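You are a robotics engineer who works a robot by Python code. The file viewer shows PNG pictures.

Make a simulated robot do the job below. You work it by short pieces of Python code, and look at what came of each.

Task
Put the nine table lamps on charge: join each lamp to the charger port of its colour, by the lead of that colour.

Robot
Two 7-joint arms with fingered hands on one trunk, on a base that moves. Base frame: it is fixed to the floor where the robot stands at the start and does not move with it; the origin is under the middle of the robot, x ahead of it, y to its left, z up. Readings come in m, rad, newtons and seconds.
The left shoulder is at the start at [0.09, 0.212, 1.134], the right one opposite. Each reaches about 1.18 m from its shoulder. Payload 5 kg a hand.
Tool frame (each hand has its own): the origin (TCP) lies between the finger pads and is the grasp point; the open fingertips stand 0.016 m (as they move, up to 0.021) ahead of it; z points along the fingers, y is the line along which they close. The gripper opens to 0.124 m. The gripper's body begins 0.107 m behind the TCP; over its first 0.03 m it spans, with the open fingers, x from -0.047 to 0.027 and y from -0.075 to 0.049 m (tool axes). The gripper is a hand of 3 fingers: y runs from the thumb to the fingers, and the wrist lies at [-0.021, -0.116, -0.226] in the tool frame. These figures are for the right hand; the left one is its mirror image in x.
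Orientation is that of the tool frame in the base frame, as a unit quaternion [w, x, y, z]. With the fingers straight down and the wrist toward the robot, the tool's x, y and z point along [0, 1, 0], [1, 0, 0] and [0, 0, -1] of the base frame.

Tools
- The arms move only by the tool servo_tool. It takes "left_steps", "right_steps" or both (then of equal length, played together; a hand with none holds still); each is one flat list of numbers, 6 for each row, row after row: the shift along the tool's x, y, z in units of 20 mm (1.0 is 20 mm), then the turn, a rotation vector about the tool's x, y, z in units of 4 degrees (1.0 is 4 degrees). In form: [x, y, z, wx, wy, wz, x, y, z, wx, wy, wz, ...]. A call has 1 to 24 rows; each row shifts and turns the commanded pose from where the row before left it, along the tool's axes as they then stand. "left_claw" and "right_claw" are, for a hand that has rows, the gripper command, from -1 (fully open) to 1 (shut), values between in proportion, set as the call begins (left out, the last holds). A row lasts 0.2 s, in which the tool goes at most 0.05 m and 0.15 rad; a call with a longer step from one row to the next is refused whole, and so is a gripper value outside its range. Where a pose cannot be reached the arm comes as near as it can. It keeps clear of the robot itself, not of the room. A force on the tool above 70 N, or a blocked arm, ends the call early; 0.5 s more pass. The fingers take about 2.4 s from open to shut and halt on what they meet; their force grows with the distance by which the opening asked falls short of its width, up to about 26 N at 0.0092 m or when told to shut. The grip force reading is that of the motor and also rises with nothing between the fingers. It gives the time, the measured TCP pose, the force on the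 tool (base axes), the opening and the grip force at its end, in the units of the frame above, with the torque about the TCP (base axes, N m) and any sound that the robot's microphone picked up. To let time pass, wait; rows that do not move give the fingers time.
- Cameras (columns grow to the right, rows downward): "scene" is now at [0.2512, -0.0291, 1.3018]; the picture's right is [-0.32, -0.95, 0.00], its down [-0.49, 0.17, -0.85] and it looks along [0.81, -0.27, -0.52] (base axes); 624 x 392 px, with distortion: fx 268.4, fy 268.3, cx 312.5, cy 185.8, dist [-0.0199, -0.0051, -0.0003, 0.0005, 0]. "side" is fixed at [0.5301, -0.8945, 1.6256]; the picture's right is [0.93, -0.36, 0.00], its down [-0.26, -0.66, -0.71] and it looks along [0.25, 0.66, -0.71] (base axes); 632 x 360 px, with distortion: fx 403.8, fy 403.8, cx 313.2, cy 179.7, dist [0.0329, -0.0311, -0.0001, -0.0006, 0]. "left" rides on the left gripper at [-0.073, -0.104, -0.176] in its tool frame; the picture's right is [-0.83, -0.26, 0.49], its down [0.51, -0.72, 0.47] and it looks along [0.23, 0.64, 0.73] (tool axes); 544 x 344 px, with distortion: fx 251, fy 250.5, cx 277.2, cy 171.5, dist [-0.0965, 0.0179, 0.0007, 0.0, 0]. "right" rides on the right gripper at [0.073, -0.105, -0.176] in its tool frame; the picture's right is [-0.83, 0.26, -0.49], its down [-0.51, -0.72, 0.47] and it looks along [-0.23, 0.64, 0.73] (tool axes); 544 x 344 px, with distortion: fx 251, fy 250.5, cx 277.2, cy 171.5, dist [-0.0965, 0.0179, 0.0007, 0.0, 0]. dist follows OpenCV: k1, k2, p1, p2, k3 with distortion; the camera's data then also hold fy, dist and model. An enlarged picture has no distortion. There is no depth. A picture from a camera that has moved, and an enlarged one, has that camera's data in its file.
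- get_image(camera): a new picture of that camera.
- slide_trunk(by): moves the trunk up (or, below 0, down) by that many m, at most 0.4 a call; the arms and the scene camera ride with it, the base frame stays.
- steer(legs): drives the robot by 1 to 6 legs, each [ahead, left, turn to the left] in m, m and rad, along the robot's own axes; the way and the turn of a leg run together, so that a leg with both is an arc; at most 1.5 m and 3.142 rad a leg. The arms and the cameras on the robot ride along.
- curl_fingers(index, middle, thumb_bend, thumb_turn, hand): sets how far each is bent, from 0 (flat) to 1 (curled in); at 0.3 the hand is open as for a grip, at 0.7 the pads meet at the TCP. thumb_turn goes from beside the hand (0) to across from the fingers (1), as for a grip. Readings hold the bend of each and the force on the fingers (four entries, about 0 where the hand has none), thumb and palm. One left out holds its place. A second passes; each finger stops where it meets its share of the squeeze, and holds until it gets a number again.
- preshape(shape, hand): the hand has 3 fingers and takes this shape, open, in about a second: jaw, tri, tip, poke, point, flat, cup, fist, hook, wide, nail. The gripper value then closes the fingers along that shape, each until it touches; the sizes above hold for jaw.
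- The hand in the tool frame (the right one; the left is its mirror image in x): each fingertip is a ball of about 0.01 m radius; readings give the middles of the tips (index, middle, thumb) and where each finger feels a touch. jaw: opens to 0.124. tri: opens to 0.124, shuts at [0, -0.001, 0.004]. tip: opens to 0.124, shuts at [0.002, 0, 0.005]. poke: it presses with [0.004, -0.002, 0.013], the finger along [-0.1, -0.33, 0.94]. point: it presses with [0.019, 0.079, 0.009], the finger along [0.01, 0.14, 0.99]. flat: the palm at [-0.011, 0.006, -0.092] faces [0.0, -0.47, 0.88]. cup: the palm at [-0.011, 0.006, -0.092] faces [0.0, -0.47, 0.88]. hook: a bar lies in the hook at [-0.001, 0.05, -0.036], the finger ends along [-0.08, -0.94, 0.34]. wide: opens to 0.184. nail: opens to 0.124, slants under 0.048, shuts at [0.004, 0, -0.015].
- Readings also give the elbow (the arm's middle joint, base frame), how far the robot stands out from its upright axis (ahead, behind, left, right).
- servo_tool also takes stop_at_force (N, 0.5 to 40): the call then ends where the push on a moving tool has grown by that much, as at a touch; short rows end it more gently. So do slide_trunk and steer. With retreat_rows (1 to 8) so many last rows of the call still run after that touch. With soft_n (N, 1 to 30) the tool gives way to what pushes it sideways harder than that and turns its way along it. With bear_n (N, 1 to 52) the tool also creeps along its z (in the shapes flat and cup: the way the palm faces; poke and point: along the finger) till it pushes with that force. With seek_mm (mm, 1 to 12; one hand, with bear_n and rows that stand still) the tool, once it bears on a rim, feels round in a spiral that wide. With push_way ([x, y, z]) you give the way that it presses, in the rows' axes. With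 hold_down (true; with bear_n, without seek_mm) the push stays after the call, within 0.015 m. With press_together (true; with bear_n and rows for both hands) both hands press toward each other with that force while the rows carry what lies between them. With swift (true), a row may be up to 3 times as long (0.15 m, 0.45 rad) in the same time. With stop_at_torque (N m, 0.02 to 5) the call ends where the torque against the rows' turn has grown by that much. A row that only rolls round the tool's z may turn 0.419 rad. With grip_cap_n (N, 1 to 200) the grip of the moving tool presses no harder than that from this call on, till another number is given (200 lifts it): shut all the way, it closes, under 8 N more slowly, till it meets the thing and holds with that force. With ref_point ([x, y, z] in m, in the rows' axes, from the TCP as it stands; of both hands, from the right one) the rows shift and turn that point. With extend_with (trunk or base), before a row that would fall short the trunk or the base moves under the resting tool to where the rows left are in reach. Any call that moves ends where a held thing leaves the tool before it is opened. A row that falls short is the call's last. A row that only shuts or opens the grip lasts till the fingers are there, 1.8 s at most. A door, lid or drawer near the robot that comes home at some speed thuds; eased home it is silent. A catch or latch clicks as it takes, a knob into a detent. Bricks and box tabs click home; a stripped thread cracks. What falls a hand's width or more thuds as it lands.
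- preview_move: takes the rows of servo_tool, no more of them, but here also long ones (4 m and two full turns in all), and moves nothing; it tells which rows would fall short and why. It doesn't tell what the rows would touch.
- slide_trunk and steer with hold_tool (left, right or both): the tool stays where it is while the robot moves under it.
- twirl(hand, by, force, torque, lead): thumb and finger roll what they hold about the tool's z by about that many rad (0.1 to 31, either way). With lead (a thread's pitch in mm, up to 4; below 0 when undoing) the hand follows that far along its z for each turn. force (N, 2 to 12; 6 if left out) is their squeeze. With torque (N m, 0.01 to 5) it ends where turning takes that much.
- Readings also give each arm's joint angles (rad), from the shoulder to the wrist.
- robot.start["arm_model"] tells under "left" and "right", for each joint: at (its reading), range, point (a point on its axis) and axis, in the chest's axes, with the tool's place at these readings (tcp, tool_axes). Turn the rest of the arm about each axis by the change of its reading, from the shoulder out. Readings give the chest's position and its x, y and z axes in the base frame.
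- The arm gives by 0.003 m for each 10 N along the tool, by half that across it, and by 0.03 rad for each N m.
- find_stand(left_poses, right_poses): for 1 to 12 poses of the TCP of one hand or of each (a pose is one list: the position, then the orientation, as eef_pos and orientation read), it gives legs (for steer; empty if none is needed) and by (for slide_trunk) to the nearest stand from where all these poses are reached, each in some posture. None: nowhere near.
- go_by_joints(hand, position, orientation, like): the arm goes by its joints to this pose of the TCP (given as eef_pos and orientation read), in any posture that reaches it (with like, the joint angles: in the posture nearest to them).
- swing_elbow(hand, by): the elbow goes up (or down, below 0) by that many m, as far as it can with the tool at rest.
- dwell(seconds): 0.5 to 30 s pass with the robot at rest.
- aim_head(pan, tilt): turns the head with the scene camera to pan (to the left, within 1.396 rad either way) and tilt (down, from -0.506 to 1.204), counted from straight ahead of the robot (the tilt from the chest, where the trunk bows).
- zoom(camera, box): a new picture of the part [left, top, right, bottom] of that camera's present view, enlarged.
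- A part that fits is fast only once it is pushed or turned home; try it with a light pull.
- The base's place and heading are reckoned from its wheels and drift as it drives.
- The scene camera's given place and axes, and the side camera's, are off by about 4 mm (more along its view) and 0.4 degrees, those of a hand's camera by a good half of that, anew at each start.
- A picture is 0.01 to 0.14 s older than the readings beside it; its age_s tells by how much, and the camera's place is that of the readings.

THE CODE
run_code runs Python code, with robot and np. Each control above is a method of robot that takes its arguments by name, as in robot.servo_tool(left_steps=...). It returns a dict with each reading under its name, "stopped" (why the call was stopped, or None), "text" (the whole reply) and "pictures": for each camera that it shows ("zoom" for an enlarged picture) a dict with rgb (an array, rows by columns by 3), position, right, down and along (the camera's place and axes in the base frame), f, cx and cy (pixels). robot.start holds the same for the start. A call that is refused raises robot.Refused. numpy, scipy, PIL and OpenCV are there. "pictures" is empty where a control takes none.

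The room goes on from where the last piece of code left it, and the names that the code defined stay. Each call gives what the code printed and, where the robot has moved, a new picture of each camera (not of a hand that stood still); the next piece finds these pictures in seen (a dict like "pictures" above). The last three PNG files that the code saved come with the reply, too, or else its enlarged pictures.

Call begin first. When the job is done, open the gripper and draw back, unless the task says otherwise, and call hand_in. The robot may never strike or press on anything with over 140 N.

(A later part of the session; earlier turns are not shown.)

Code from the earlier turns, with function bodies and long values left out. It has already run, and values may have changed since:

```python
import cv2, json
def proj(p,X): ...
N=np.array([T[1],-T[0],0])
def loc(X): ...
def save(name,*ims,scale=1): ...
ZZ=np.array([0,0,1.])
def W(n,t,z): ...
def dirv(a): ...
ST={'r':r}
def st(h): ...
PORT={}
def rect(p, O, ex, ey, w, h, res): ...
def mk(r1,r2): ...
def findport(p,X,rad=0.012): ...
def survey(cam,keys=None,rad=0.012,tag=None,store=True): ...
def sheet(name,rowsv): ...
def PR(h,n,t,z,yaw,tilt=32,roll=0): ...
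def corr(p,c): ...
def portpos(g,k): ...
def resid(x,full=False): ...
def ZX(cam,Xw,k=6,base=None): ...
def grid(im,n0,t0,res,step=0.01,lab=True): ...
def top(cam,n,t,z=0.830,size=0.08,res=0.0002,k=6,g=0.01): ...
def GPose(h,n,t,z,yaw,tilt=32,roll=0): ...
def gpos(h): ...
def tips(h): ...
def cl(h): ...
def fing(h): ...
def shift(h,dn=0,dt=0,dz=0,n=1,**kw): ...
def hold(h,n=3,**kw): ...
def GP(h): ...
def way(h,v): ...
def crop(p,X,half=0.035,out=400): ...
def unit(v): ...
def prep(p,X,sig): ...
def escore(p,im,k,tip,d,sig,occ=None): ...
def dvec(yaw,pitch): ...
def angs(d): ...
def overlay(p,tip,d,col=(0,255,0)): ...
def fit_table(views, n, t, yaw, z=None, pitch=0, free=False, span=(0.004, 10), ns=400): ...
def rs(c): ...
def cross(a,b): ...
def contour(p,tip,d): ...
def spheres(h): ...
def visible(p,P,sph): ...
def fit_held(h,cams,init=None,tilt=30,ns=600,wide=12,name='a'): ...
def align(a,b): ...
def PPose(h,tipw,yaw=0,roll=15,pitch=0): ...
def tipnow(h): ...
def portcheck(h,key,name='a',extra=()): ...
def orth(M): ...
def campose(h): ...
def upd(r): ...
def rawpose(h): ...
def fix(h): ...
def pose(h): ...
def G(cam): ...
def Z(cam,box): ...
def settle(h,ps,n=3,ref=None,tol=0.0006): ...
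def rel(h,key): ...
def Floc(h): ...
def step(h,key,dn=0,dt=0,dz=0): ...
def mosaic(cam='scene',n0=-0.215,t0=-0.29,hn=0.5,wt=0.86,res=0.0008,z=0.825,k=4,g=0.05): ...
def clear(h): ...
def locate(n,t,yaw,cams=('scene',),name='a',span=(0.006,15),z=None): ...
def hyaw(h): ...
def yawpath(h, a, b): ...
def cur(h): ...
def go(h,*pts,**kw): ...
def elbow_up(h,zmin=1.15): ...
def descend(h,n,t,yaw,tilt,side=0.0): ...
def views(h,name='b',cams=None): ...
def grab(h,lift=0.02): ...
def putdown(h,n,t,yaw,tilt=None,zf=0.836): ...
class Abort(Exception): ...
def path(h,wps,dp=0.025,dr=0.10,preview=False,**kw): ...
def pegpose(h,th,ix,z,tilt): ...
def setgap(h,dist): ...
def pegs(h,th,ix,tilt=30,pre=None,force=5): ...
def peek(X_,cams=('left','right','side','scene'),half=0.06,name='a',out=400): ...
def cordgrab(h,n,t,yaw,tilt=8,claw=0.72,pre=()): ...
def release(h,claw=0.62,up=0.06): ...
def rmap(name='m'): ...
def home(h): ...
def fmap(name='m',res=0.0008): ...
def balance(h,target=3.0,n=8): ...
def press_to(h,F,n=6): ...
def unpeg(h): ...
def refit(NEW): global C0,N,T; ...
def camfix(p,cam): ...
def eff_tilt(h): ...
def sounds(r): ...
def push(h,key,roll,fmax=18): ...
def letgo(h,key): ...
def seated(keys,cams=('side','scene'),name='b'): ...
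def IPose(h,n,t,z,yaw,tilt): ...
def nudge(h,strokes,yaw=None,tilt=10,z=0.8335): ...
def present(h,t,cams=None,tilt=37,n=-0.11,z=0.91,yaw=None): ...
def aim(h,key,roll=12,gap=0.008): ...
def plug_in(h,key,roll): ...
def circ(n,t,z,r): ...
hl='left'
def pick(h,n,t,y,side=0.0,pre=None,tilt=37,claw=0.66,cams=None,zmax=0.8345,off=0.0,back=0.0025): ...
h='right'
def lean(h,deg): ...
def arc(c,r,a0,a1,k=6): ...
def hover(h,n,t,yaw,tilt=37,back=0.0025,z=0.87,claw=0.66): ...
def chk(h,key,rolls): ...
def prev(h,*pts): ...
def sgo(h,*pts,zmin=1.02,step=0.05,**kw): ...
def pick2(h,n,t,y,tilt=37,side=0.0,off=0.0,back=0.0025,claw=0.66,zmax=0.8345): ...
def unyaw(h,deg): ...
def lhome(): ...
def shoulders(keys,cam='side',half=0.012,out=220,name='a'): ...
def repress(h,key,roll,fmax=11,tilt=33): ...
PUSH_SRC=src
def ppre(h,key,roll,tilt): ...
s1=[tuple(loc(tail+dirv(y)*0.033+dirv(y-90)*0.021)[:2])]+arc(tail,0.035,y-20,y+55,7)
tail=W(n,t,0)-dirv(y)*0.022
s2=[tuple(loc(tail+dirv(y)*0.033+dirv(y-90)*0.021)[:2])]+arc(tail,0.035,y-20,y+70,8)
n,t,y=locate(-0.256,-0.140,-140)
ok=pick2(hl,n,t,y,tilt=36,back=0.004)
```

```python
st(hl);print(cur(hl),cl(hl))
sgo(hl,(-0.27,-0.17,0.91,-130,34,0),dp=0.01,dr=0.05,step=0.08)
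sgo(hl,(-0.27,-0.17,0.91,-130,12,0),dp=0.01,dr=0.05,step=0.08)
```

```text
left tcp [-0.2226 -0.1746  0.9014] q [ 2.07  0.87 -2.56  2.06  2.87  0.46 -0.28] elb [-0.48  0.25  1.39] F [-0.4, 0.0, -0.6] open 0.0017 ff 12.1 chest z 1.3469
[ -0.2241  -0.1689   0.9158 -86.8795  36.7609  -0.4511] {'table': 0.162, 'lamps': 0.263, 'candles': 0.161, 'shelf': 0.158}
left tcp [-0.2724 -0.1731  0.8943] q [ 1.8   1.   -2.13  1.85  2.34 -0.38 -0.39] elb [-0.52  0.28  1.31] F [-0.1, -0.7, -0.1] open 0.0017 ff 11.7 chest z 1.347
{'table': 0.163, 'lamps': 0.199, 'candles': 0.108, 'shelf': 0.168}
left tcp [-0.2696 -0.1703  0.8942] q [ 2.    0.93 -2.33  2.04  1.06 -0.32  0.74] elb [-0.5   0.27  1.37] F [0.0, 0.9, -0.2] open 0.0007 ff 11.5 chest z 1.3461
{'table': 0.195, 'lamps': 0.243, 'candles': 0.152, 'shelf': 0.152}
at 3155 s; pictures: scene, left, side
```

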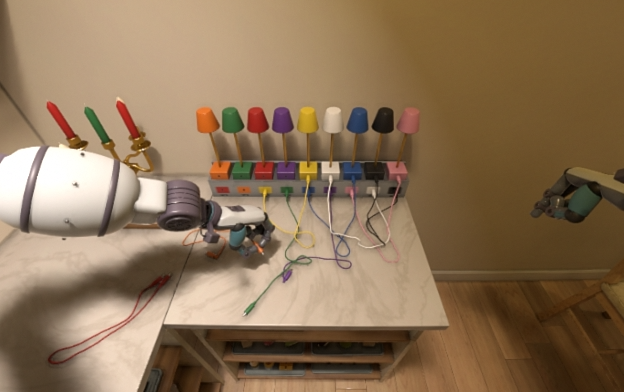

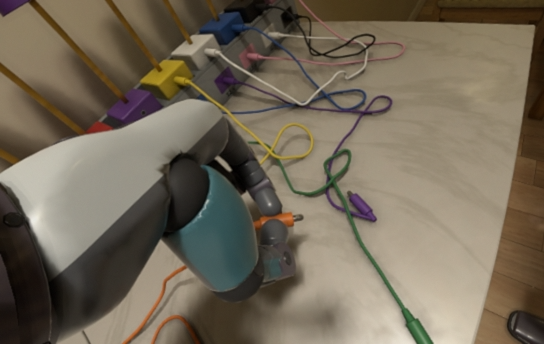

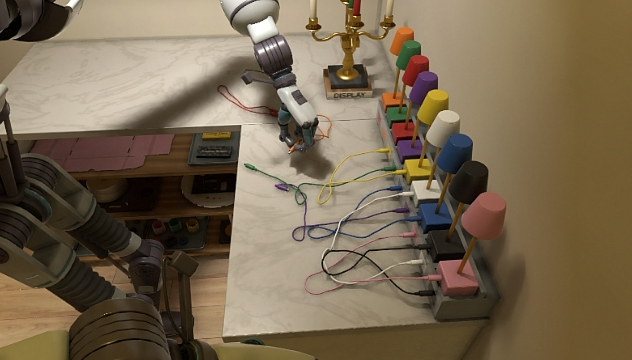

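```python
upd(robot.swing_elbow(hand=hl,by=-0.17));st(hl)
sgo(hl,(-0.22,-0.17,0.92,-80,14,0),(-0.17,-0.14,0.93,-50,28,0),(-0.12,-0.09,0.93,-25,36,5),dp=0.01,dr=0.06,step=0.08)
present(hl,float(loc(PORT['C1'])[1]),tilt=36,n=-0.10,z=0.93,cams=[hl,'side'],yaw=-12);st(hl);print(cl(hl));chk(hl,'C1',(12,))
```

```text
left tcp [-0.2698 -0.1703  0.8944] q [ 1.21  1.06 -1.34  2.04  1.15 -0.74  0.34] elb [-0.59  0.3   1.19] F [-0.1, -0.2, 0.2] open 0.0007 ff 11.9 chest z 1.3457
left tcp [-0.1144 -0.0929  0.915 ] q [ 1.16  0.88 -1.28  1.98  0.28 -1.45  2.49] elb [-0.54  0.24  1.14] F [0.7, -0.1, 0.9] open 0.0008 ff 11.6 chest z 1.346
{'table': 0.184, 'lamps': 0.173, 'candles': 0.185, 'shelf': 0.325}
held: along 27.1 mm, off -0.3 -0.5 mm, yaw -5.4, droop -6.8 deg; tip [-0.0755 -0.0822  0.9321] [-16.   12.4] 78.6
eff tilt 24.3
left tcp [-0.0966 -0.0741  0.9164] q [ 1.16  0.82 -1.24  1.9   0.33 -1.58  2.63] elb [-0.53  0.23  1.13] F [-0.6, 0.3, 0.2] open 0.0008 ff 11.7 chest z 1.3463
{'table': 0.188, 'lamps': 0.137, 'candles': 0.173, 'shelf': 0.344}
12 cam [-0.006 -0.134  1.057] every row is in reach
at 3171 s; pictures: scene, left, side, c.png
```

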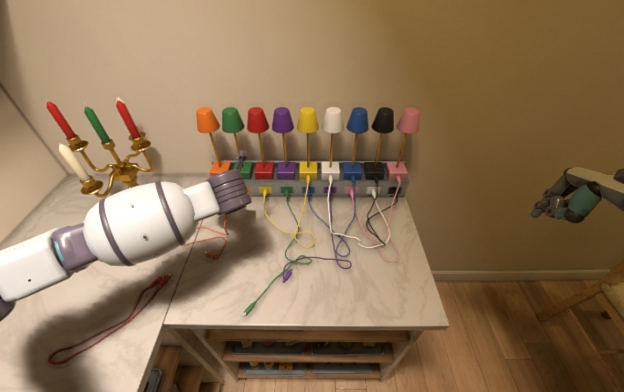

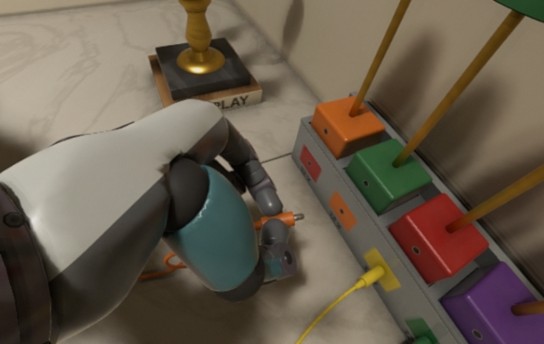

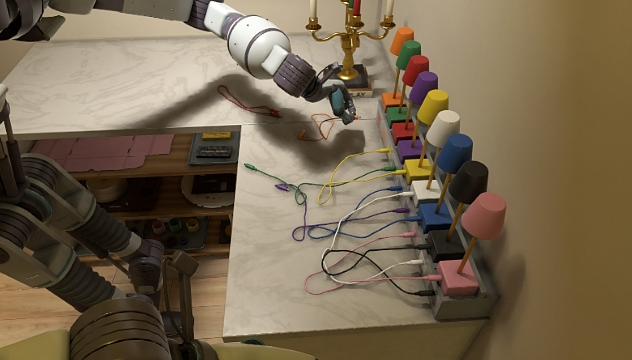

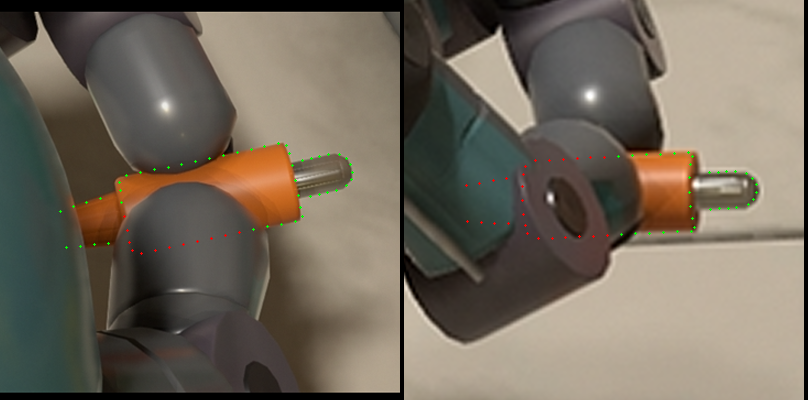

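```python
def lplug(key,roll):
    if not aim(hl,key,roll):print('NOT AIMED');return False
    ok=push(hl,key,roll)
    if ok:
        letgo(hl,key);lhome()
        if ST['r']['left_elbow'][2]>1.34:upd(robot.swing_elbow(hand=hl,by=float(1.32-ST['r']['left_elbow'][2])))
    return ok
ok=lplug('C1',12)
if ok: shoulders(['C4','C3','C2','C1'],name='b',out=220);save('m',mosaic(n0=-0.27,t0=-0.08,hn=0.60,wt=0.86,res=0.0008))
```

```text
held: along 26.8 mm, off 0.1 0.3 mm, yaw -7.2, droop -3.7 deg; tip [-0.0064 -0.0712  0.8602] [-1.4  4. ] 38.6
seen shift in hand (mm) [-0.3  0.   0.1]
tilt 24.3 cam [-0.0283 -0.1317  1.0573] rel [-8.1  0.7  0.4]
left tcp [-0.032  -0.0697  0.8485] q [ 1.2   0.6  -1.18  1.49  0.52 -1.66  2.61] elb [-0.47  0.14  1.11] F [0.0, -0.6, 0.2] open 0.0008 ff 11.5 chest z 1.3464
{'table': 0.148, 'lamps': 0.008, 'candles': 0.131, 'shelf': 0.415}
[-2.7 -0.6  0.2] F[ 0.1 -0.  -0.1] 
[-0.7 -0.6 -0.3] F[-0.   0.1 -0.1] 
[0.1 0.1 1.6] F[-0.  -0.3  0.2] 
[ 1.3 -1.4  1. ] F[-0.1 -0.4 -0.2] 
[3.9 2.2 1.6] F[-1.2 -1.  -0.4] 
stopped in row 5 (left hand): the held thing left the tool; the commanded pose is now the measured one
[3.9 2.  1.6] F[-0.8 -0.4  0.5] 
stopped in row 2 (left hand): the held thing left the tool; the commanded pose is now the measured one
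[5.2 2.  1.5] F[ 0.2  0.  -0.3] 
[6.6 1.7 0.5] F[ 0.4  0.4 -0.2] 
[7.1 2.3 0.8] F[ 0.2 -0.4  0.1] 
[8.8 2.  0.8] F[ 0.  -0.  -0.1] 
[10.9  1.9 -0. ] F[-0.3 -0.4 -0.2] 
[12.6  1.1  1. ] F[ 0.1  0.2 -0. ] 
[13.6  1.5  0. ] F[ 0.1 -0.  -0.2] 
[15.8  1.6  0.5] F[ 0.4 -0.2 -0.1] 
NO SNAP
at 3196 s; pictures: scene, left, side, a.png
```

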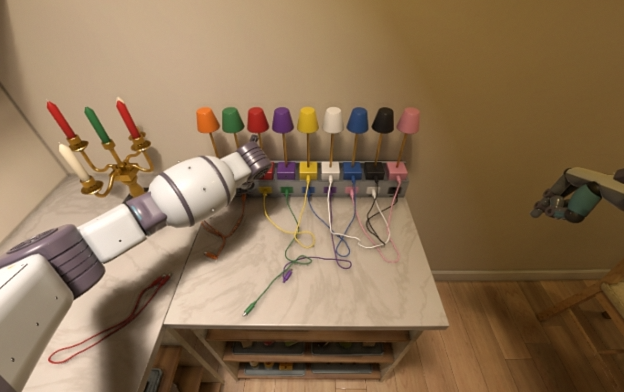

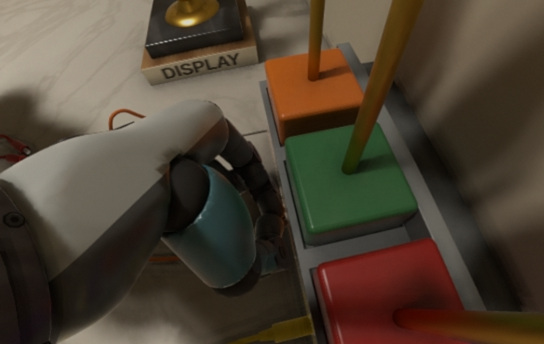

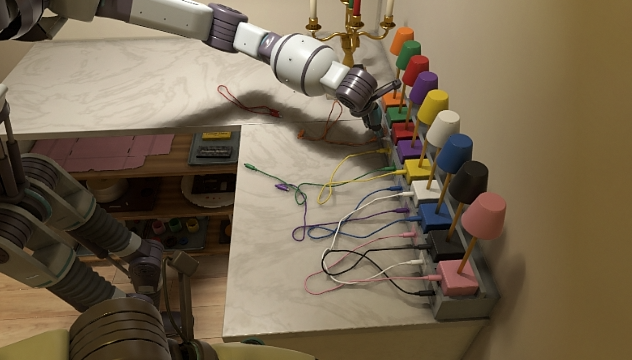

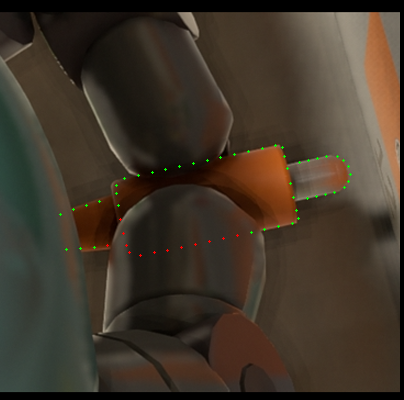

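```python
fing(hl);peek(PORT['C1']-0.015*N-0.01*ZZ,cams=('side',hl,'scene'),half=0.05,out=440);
```

```text
tips [-0.0082, 0.0035, -0.0145] [-0.0006, -0.0089, -0.0171] ff [0.0, 0.1, 0.1, 0.1, 0.0, 0.0] touch None open 0.0001 grip 25.8 F [0.27, -0.34, -0.06]
at 3198 s; pictures: a.png
```

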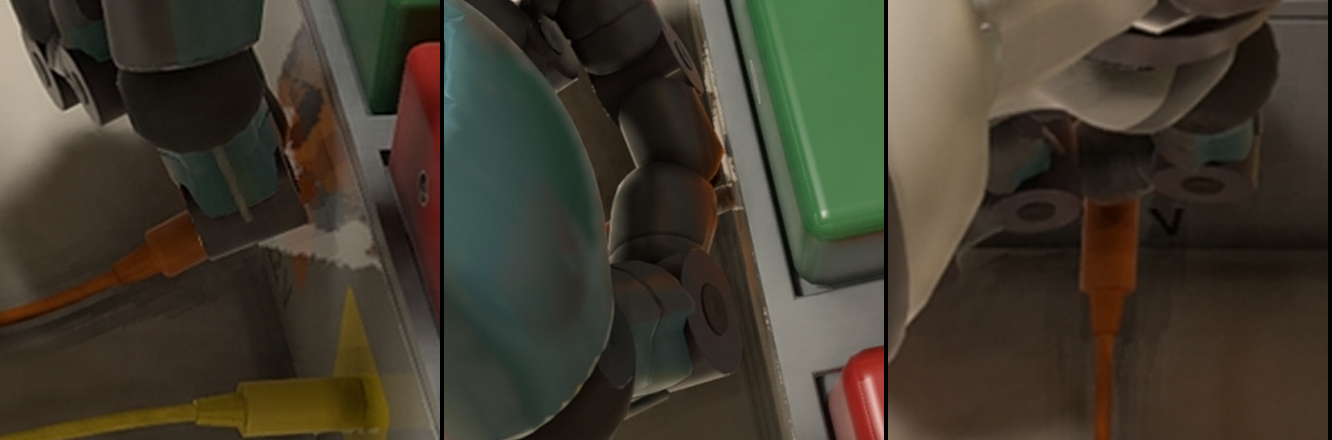

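```python
shift(hl,dn=-0.006,dz=0.012,n=4);shift(hl,dn=-0.05,dz=0.06,n=8);hold(hl,3,claw=0.66)
peek(PORT['C1']-0.025*N-0.015*ZZ,cams=('side',hl,'scene'),half=0.05,out=440);
```

```text
at 3205 s; pictures: scene, left, side, a.png
```

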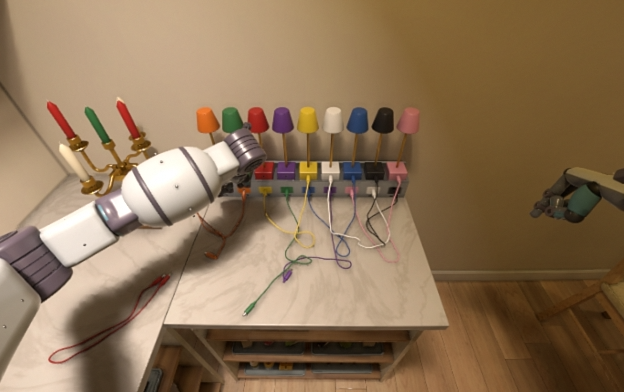

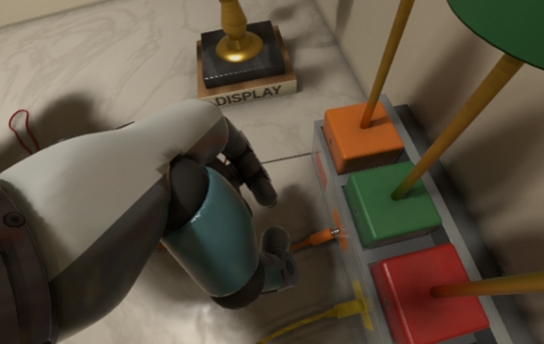

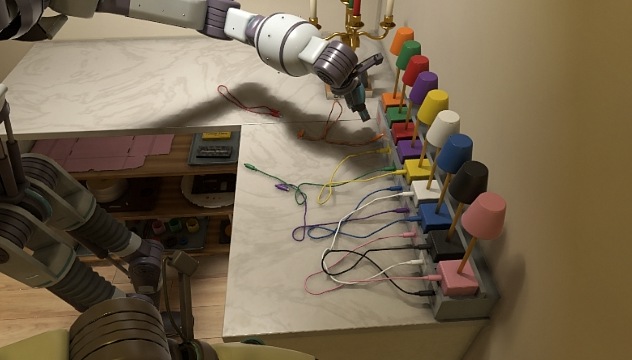

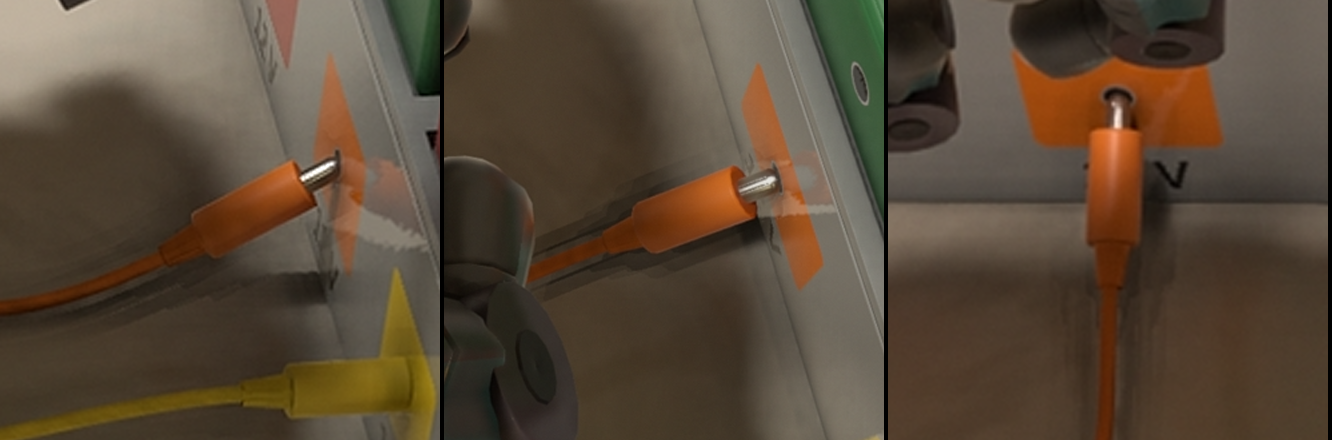

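```python
lhome()
if ST['r']['left_elbow'][2]>1.34:upd(robot.swing_elbow(hand=hl,by=float(1.32-ST['r']['left_elbow'][2])))
def lmap(name='m'): save(name,mosaic(n0=-0.25,t0=-0.03,hn=0.56,wt=0.62,res=0.0007,k=4))
lmap()
```

```text
left tcp [-0.3979  0.1693  1.0127] q [ 1.06  1.93 -1.32  2.31  0.82 -0.42  1.38] elb [-0.9   0.36  1.44] F [-0.5, 0.4, 0.2] open 0.02 ff 0.1 chest z 1.3487
{'table': 0.305, 'lamps': 0.483, 'candles': 0.26, 'shelf': 0.039}
at 3219 s; pictures: scene, left, side, m.png
```

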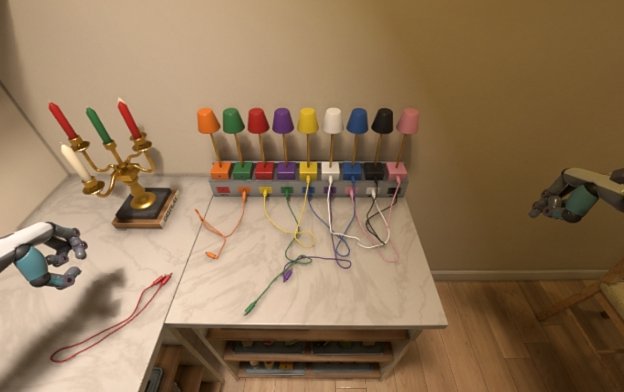

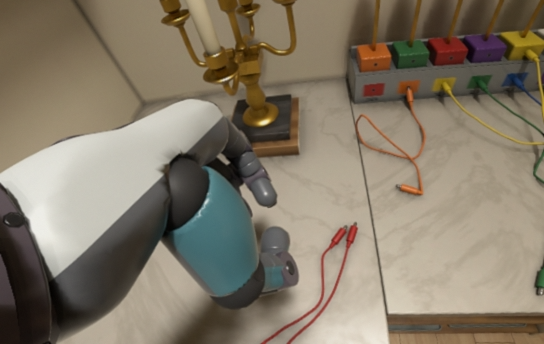

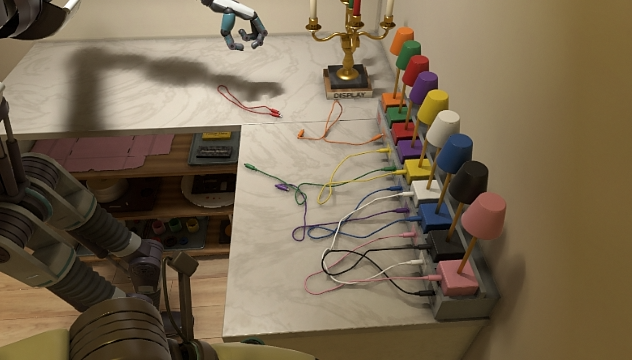

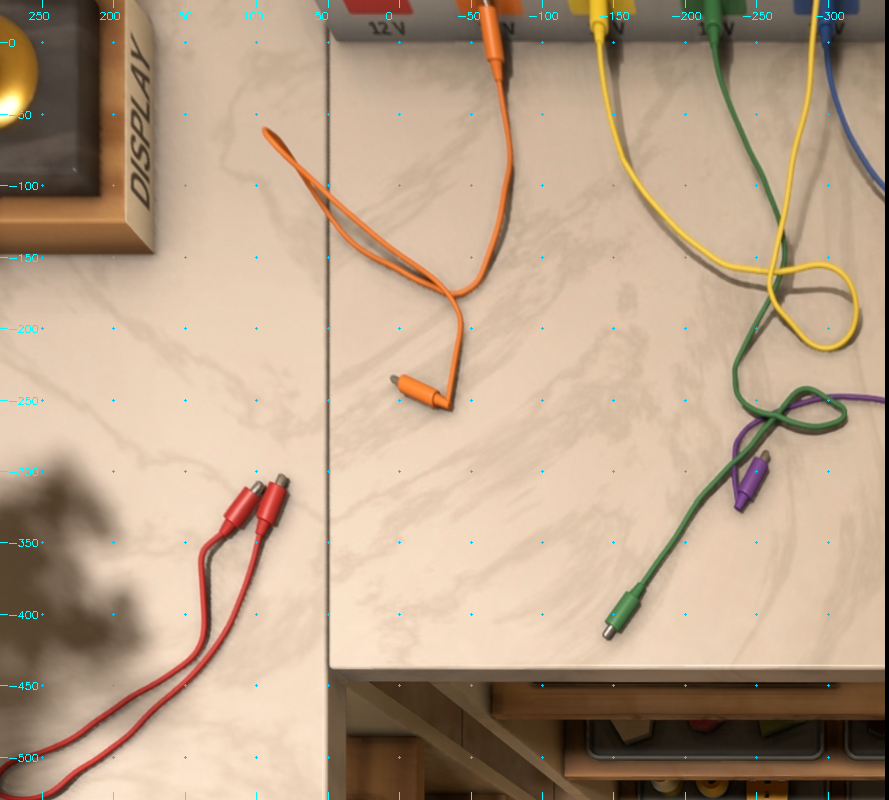

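```python
sgo(hl,(-0.28,0.03,0.99,-45,20,0),(-0.13,-0.076,0.94,-10,20,0),step=0.1)
cordgrab(hl,-0.11,-0.076,-8,tilt=20)
go(hl,(-0.16,-0.08,0.86,-15),(-0.215,-0.07,0.85,-15),(-0.215,-0.07,0.842,-15),dp=0.005,stop_at_force=3)
release(hl);sgo(hl,(-0.26,0.05,0.98,-45,25,0),step=0.1);lmap()
```

```text
left tcp [-0.1298 -0.0764  0.9266] q [ 1.75  0.74 -1.92  1.88  0.79 -1.64  2.79] elb [-0.43  0.19  1.29] F [0.5, 1.1, -0.2] open 0.02 ff 0.1 chest z 1.3455
{'table': 0.217, 'lamps': 0.118, 'candles': 0.128, 'shelf': 0.248}
STOPPED stopped in row 16 (left hand): the force on the tool changed by as much as was asked; the commanded pose now lies on the row's line, as far along as t
down at [-0.1099 -0.0762  0.8314]
tips [-0.0046, 0.0196, -0.0136] [-0.0033, -0.0197, -0.016] ff [0.1, 0.0, 0.0, 0.1, 2.3, 0.0] touch [None, None, [0.0027, -0.0106, -0.0056]] open 0.0173 grip 0.1 F [0.01, -0.86, 1.87]
left tcp [-0.2596  0.0488  0.9629] q [ 1.71  1.4  -1.93  2.28  0.41 -1.08  2.22] elb [-0.69  0.36  1.32] F [0.4, -0.6, -0.5] open 0.0244 ff 0.1 chest z 1.3487
{'table': 0.246, 'lamps': 0.321, 'candles': 0.195, 'shelf': 0.113}
at 3256 s; pictures: scene, left, side, a.png, m.png
```

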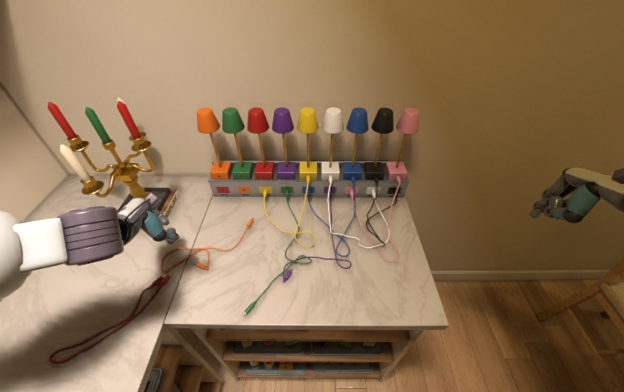

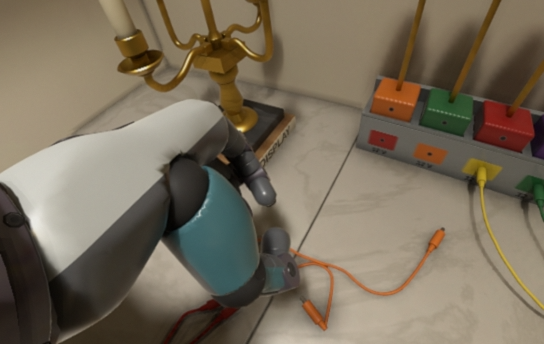

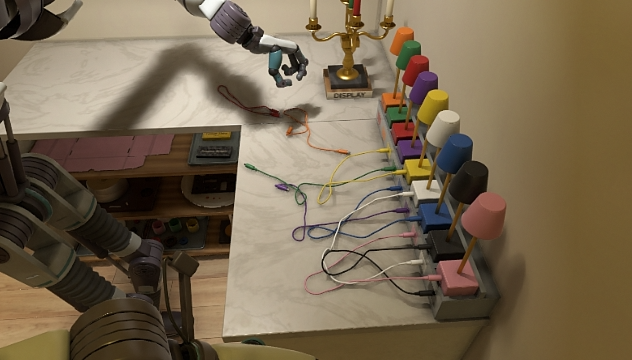

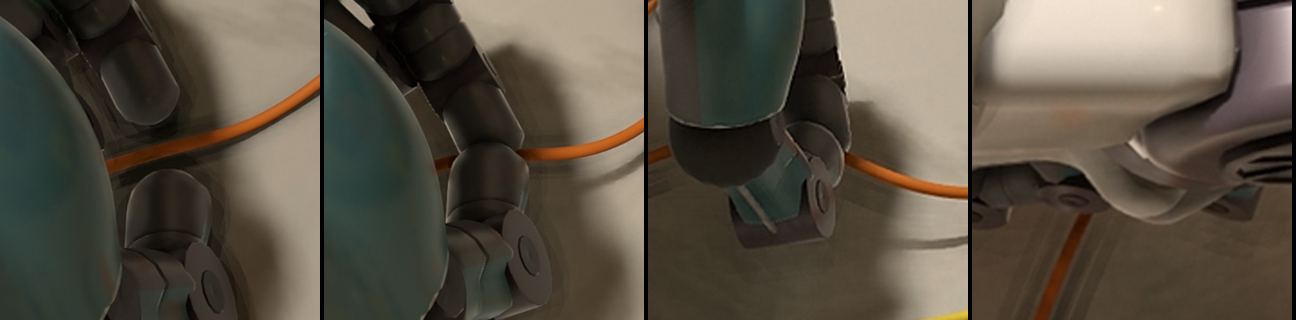

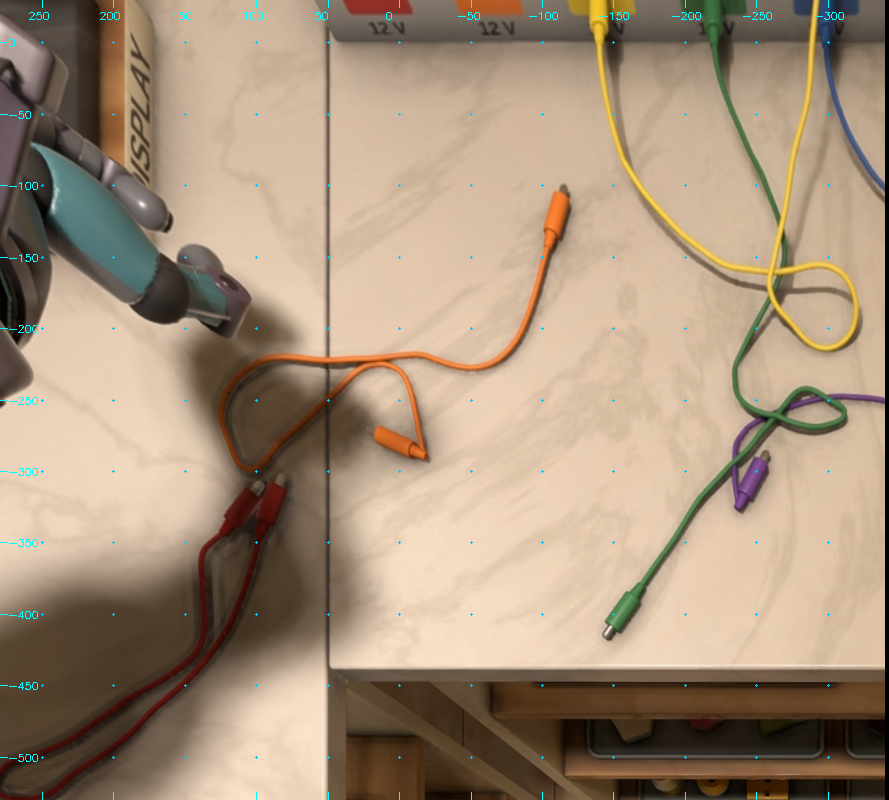

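```python
src=PUSH_SRC.replace("ps=PPose(h,PORT[key]-0.004*N,0,roll)","ps=PPose(h,PORT[key]-0.004*N-0.0005*ZZ,0,roll)").replace("np.mean(hist[-2:],0)[1:]","(np.mean(hist[-2:],0)[1:]+[0,0.5])")
src=src.replace("        if s:snap=True;break\n","        if s:snap=True;break\n        if 'left the tool' in log[-1]:break\n")
exec(src);PUSH_SRC=src
n,t,y=locate(-0.123,-0.11,-14)
upd(robot.swing_elbow(hand=hl,by=-0.12))
sgo(hl,(-0.15,-0.10,0.93,-18,35,0),(n,t,0.875,y,37,0),step=0.1)
ok=pick2(hl,n,t,y,tilt=37,back=0.0015);print(ok)
if ok: present(hl,float(loc(PORT['C1'])[1]),tilt=37,n=-0.10,z=0.91,cams=[hl,'side'],yaw=-12);st(hl);chk(hl,'C1',(12,))
```

```text
plug middle [-0.1241 -0.1107] yaw -16.3 score 51
left tcp [-0.1192 -0.1149  0.8584] q [ 1.19  0.75 -1.46  1.88  0.16 -1.61  2.72] elb [-0.51  0.2   1.12] F [-0.1, -0.6, 0.4] open 0.0244 ff 0.1 chest z 1.3465
{'table': 0.119, 'lamps': 0.173, 'candles': 0.191, 'shelf': 0.368}
STOPPED stopped in row 16 (left hand): the force on the tool changed by as much as was asked; the commanded pose now lies on the row's line, as far along as t
down at [-0.1258 -0.11    0.8316]
tips [-0.0054, 0.021, -0.014] [-0.003, -0.021, -0.0169] ff [0.1, 0.0, 0.1, 0.1, 0.9, 0.0] touch [None, None, [0.0042, -0.0242, -0.0053]] open 0.0213 grip 0.0 F [0.33, 0.3, 0.9]
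tips [-0.0056, 0.0096, -0.0143] [-0.0037, -0.015, -0.0156] ff [11.1, 0.0, 0.0, 0.1, 11.0, 0.1] touch [[-0.0024, 0.0034, -0.0081], None, [-0.0025, -0.0068, -0.0088]] open 0.0027 grip 11.6 F [0.0, -0.11, -0.13]
left tcp [-0.1206 -0.1118  0.8445] q [ 1.13  0.74 -1.4   1.86  0.12 -1.59  2.69] elb [-0.51  0.19  1.1 ] F [0.5, -0.2, -0.2] open 0.0027 ff 11.8 chest z 1.3462
True
held: along 23.2 mm, off 0.1 -0.6 mm, yaw -7.0, droop -1.7 deg; tip [-0.0778 -0.0803  0.9092] [-18.4   7.8] 76.1
eff tilt 30.3
left tcp [-0.0949 -0.0731  0.8963] q [ 1.17  0.83 -1.3   1.88  0.3  -1.53  2.68] elb [-0.52  0.23  1.13] F [0.0, -0.4, 0.1] open 0.0022 ff 12.0 chest z 1.3472
12 cam [-0.017 -0.137  1.056] every row is in reach
at 3286 s; pictures: scene, left, side, a.png, b.png, c.png
```

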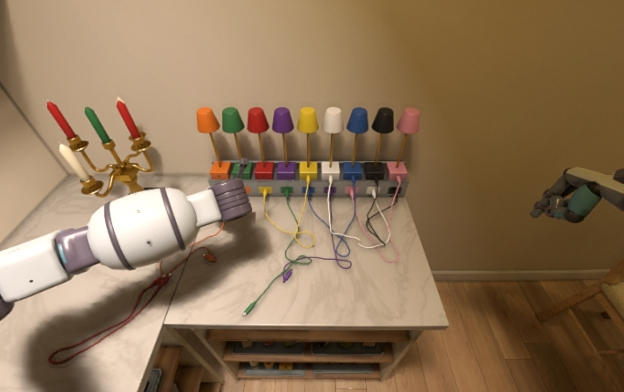

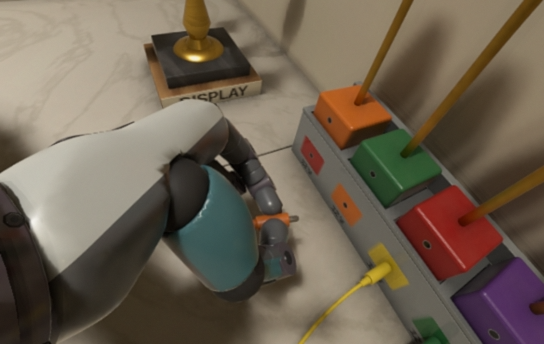

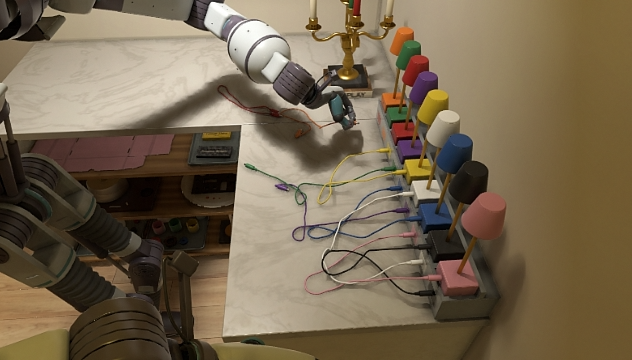

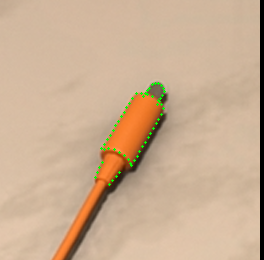

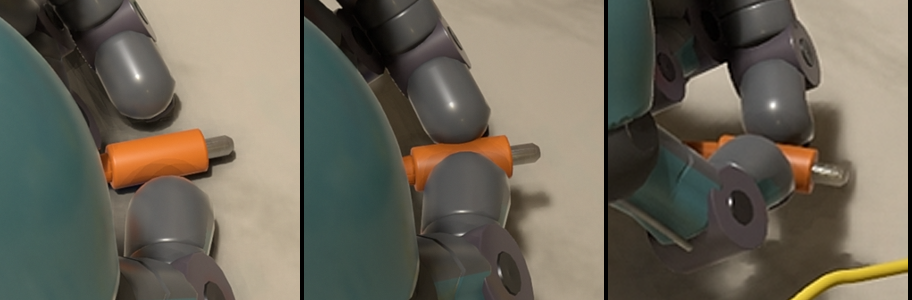

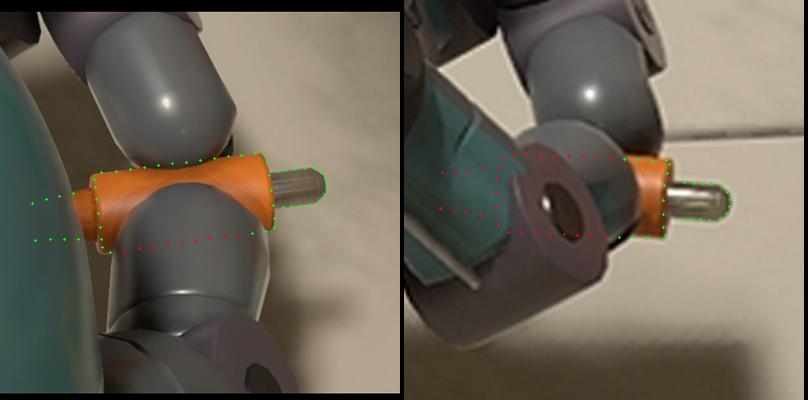

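```python
unyaw(hl,2.5)
ok=aim(hl,'C1',12,gap=0.005);print(ok)
def lineview(h,key):
    ims=[]
    for c in ('side',h):
        X_=PORT[key]-0.005*N;p=crop(ZX(c,X_),X_,0.022,400);im=p['rgb'].copy()
        for s in np.linspace(-0.025,0,11):
            u,v=proj(p,PORT[key]+s*N);cv2.circle(im,(int(round(u)),int(round(v))),1,(0,255,0),-1)
        ims.append(im)
    save('b',*ims)
lineview(hl,'C1')
```

```text
held: along 23.5 mm, off 0.5 -0.2 mm, yaw -7.0, droop -1.0 deg; tip [-0.0033 -0.0713  0.858 ] [-2.4  1.5] 36.9
seen shift in hand (mm) [-0.  -0.1  0. ]
tilt 30.3 cam [-0.0411 -0.1354  1.055 ] rel [-5.   0.3 -0.3]
left tcp [-0.0234 -0.0699  0.848 ] q [ 1.21  0.62 -1.24  1.52  0.44 -1.61  2.71] elb [-0.47  0.15  1.11] F [0.2, 0.5, 0.4] open 0.0022 ff 11.7 chest z 1.346
{'table': 0.137, 'lamps': 0.021, 'candles': 0.135, 'shelf': 0.409}
True
at 3292 s; pictures: scene, left, side, a.png, b.png
```

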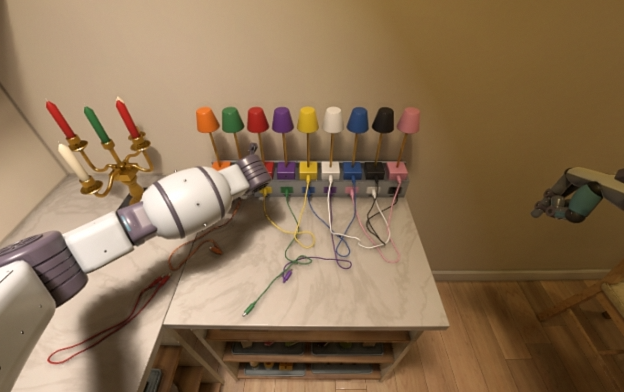

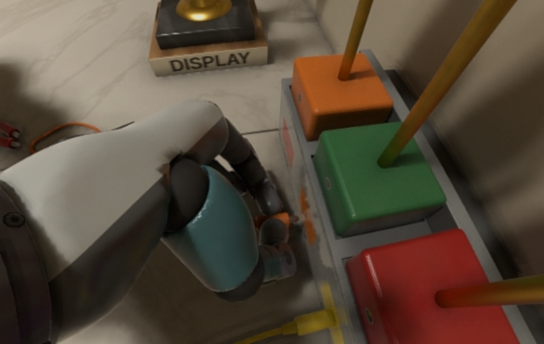

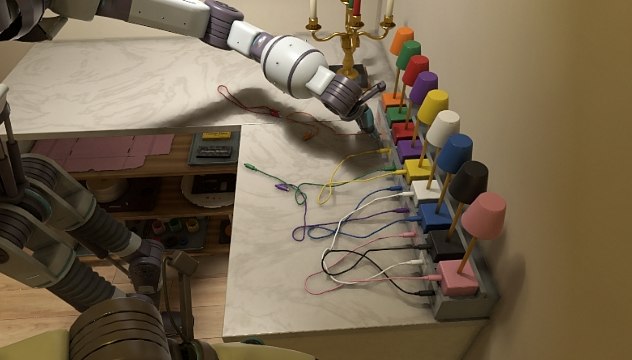

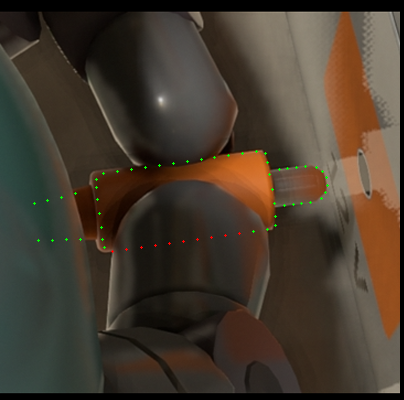

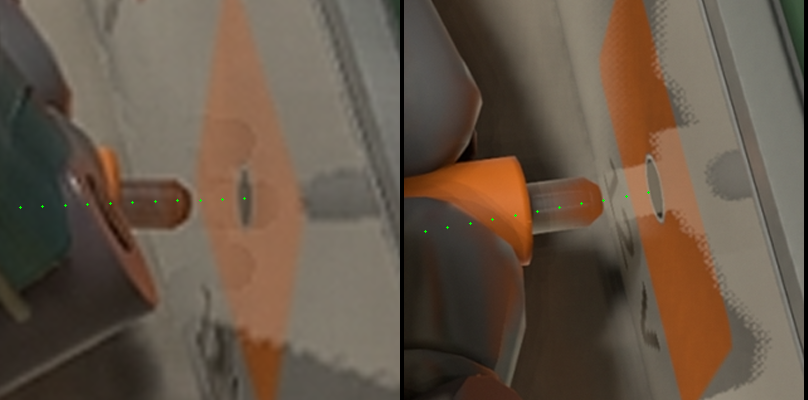

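```python
def lfinish(key):
    letgo(hl,key);lhome()
    if ST['r']['left_elbow'][2]>1.34:upd(robot.swing_elbow(hand=hl,by=float(1.32-ST['r']['left_elbow'][2])))
ok=push(hl,'C1',12)
if ok: lfinish('C1');shoulders(['C4','C3','C2','C1'],name='b',out=220);lmap()
```

```text
[-2.5 -0.8 -0.7] F[0.2 0.4 0.1] 
[-1.2 -0.8 -0.4] F[-0.1  0.  -0.4] 
[ 0.   0.2 -0.5] F[ 0.1 -0.1  0.3] 
[ 1.8  0.1 -0.1] F[-0.8 -0.6 -0.6] 
[ 3.4 -0.1 -0.4] F[-1.6 -1.  -0.3] 
[ 4.3 -0.5  0.3] F[-1.8 -2.2  0.2] 
[ 4.8 -0.6  0. ] F[-4.1 -1.9  1. ] 
[ 5.6 -0.5 -0.8] F[-5.1 -1.5  0.2] 
[ 6.2 -0.4 -0.3] F[-5.8 -1.1  0.4] 
[ 6.2 -0.4 -0.3] F[-5.  -1.   0.4] 
[ 8.2 -0.6 -0.9] F[-6.2 -1.7 -0. ] 
[ 9.2 -0.6 -1. ] F[-5.9 -1.3  0.1] 
[ 8.9 -0.8 -0.3] F[-5.8 -0.9  0.4] 
[10.8  0.3 -1.9] F[-6.  -1.1  0.7] heard: snap
[11.3  0.3 -2. ] F[-7.2 -0.9  0.1] 
[10.9 -0.  -1.2] F[-10.5  -1.5  -0.1] 
[10.9 -0.  -1.2] F[-10.5  -1.1   0.4] 
[11.1 -0.  -1.3] F[-13.3  -1.8   0.3] 
at the stop with 13.3 N
[11.1 -0.1 -1.3] F[-10.8  -1.6   0.4] 
[11.  -0.1 -1.3] F[-8.3 -1.1  0.5] 
[11.  -0.1 -1.3] F[-5.5 -0.7  0.7] 
[10.9 -0.  -1.3] F[-3.  -2.6  0.5] 
[10.9 -0.  -1.3] F[-2.9 -2.8  0.3] 
[10.9 -0.  -1.3] F[-2.2 -2.7  0.5] 
[10.1 -0.7 -1.6] F[-1.6 -1.3 -0.1] 
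[11.  -0.7 -0.6] F[-2.3 -0.4 -1.6] 
[10.9 -0.7 -0.6] F[-1.  -0.7 -0.5] 
[ 9.7 -0.5 -1.6] F[ 0.3 -0.4 -0.6] 
[ 9.8 -0.4 -1.5] F[-0.5 -0.5 -1.5] 
[ 8.5 -0.9 -1.4] F[ 1.1  0.1 -0.2] 
held a pull of 1.1 N
[ 8.1 -2.3 -1.8] F[-0.2 -0.5  0.2] 
let go []
left tcp [-0.3969  0.1686  1.0166] q [ 1.14  1.93 -1.36  2.32  0.86 -0.45  1.34] elb [-0.91  0.35  1.43] F [0.6, 0.2, 0.8] open 0.0211 ff 0.1 chest z 1.3447
{'table': 0.307, 'lamps': 0.482, 'candles': 0.261, 'shelf': 0.043}
at 3352 s; pictures: scene, left, side, b.png, m.png
```

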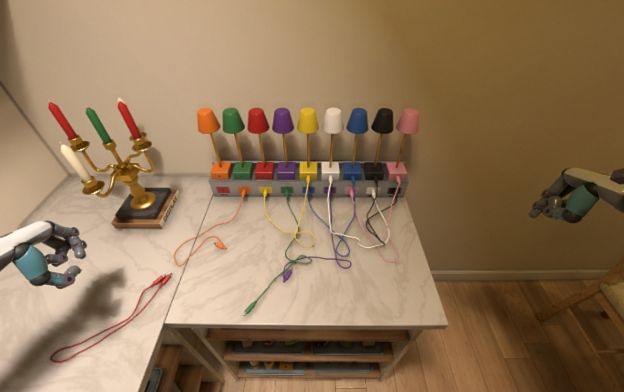

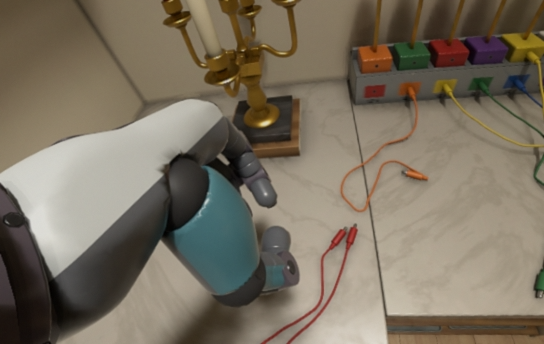

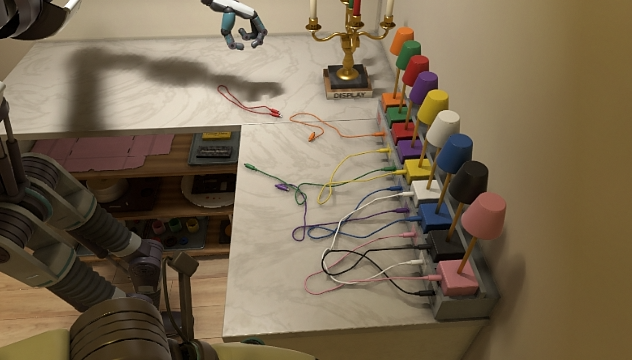

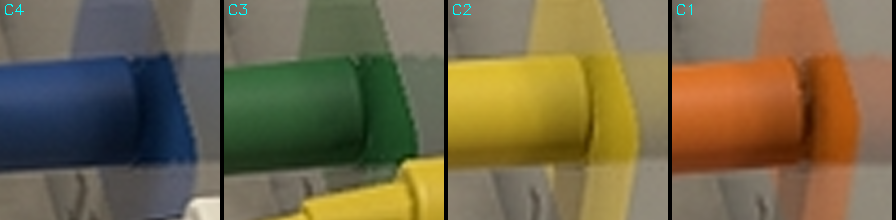

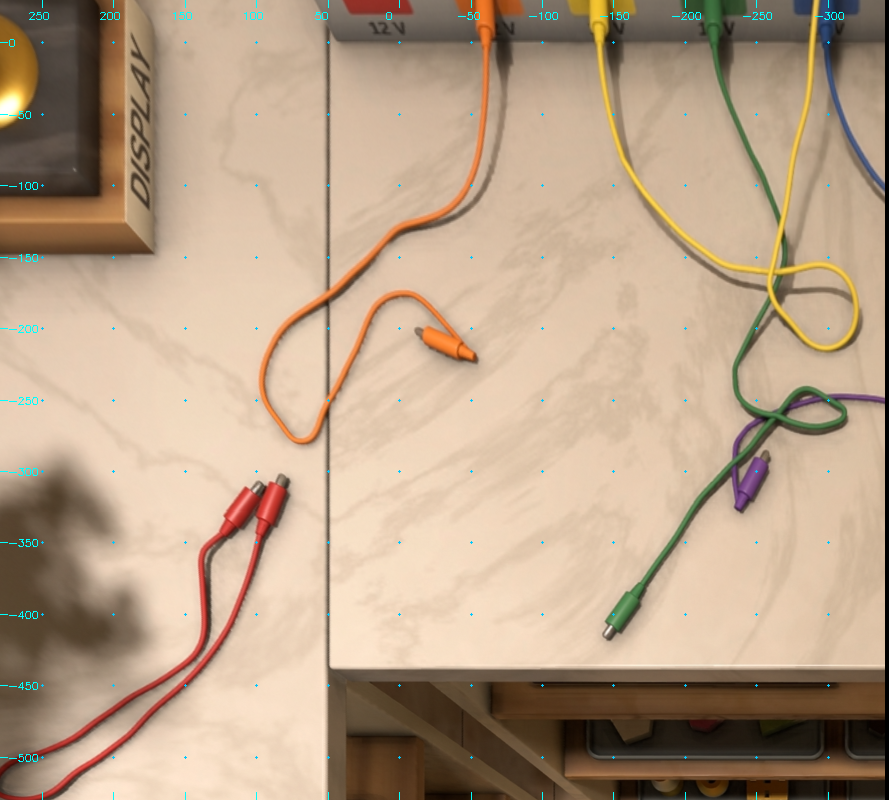

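```python
src=PUSH_SRC.replace("""        for i in range(7):
            e,F,s=stp(0.0009)
            if F[0]<-10.5:break
        log.append('at the stop with %.1f N'%-F[0])
        for i in range(12):
            e,F,s=stp(-0.001 if Floc(h)[0]<-3 else -0.0005)
            if F[0]>0.6:break
        log.append('held a pull of %.1f N'%F[0]);stp(0.0005)""","""        for i in range(12):
            e,F,s=stp(-0.001 if Floc(h)[0]<-2 else -0.0006)
            if F[0]>1.3:break
        log.append('held a pull of %.1f N'%F[0])
        for i in range(12):
            e,F,s=stp(0.001)
            if F[0]<-10.5:break
        log.append('at the stop with %.1f N'%-F[0])
        for i in range(8):
            e,F,s=stp(-0.0008)
            if F[0]>-3.5:break""")
assert src!=PUSH_SRC
exec(src);PUSH_SRC=src
sgo(hl,(-0.28,0.05,1.0,-50,25,0),(-0.14,-0.06,0.96,-12,30,10),step=0.1)
repress(hl,'C1',12,tilt=30);lfinish('C1');shoulders(['C4','C3','C2','C1'],name='a',out=220)
```

```text
left tcp [-0.1357 -0.0622  0.9464] q [ 1.78  0.89 -1.93  2.    0.71 -1.44  2.89] elb [-0.48  0.25  1.31] F [0.3, -0.4, 0.2] open 0.021 ff 0.1 chest z 1.3453
{'table': 0.233, 'lamps': 0.152, 'candles': 0.144, 'shelf': 0.197}
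[ 7.7  0.3 -0.3] [ 0.2 -0.   0. ]
tips [-0.0057, 0.0109, -0.0137] [-0.0036, -0.0149, -0.0163] ff [10.9, 0.0, 0.0, 0.1, 10.8, 0.1] touch [[-0.0011, 0.0037, -0.0055], None, [-0.0004, -0.0066, -0.0073]] open 0.0023 grip 11.8 F [-0.08, 0.45, -0.26]
[ 9.1  0.3 -1. ] F[-1.   1.1  0.2] []
[ 9.5 -0.  -0.8] F[-2.2  0.2  0. ] []
[ 9.4 -0.  -0.8] F[-2.7 -0.1  0. ] []
[ 9.   1.1 -0.7] F[-7.  -0.   0.4] []
[ 9.6  0.2 -0.4] F[-7.4 -0.3 -0.1] []
[ 9.8  0.2 -0.4] F[-10.1   0.5   0.1] []
[ 9.8  0.3 -0.4] F[-9.9  0.5 -0.1] []
[ 9.7  0.8 -0.3] F[-12.6   0.2  -0.1] []
[ 9.7  0.9 -0.3] F[-10.5   0.3  -0.4] []
[ 9.6  0.9 -0.3] F[-8.2  0.3  0.3] []
[ 9.6  0.8 -0.2] F[-5.2  0.3  0.4] []
[ 9.5  0.8 -0.2] F[-5.5  0.4  0. ] []
[ 9.3  0.8 -0.2] F[-3.3  0.  -0. ] []
[ 9.4  0.5 -1. ] F[-1.7 -0.3 -0.2] []
let go []
left tcp [-0.3968  0.1688  1.0147] q [ 1.53  1.93 -1.65  2.32  0.97 -0.57  1.16] elb [-0.93  0.35  1.37] F [0.8, 0.2, 0.3] open 0.02 ff 0.1 chest z 1.3424
{'table': 0.306, 'lamps': 0.482, 'candles': 0.259, 'shelf': 0.071}
at 3408 s; pictures: scene, side, b.png, a.png
```

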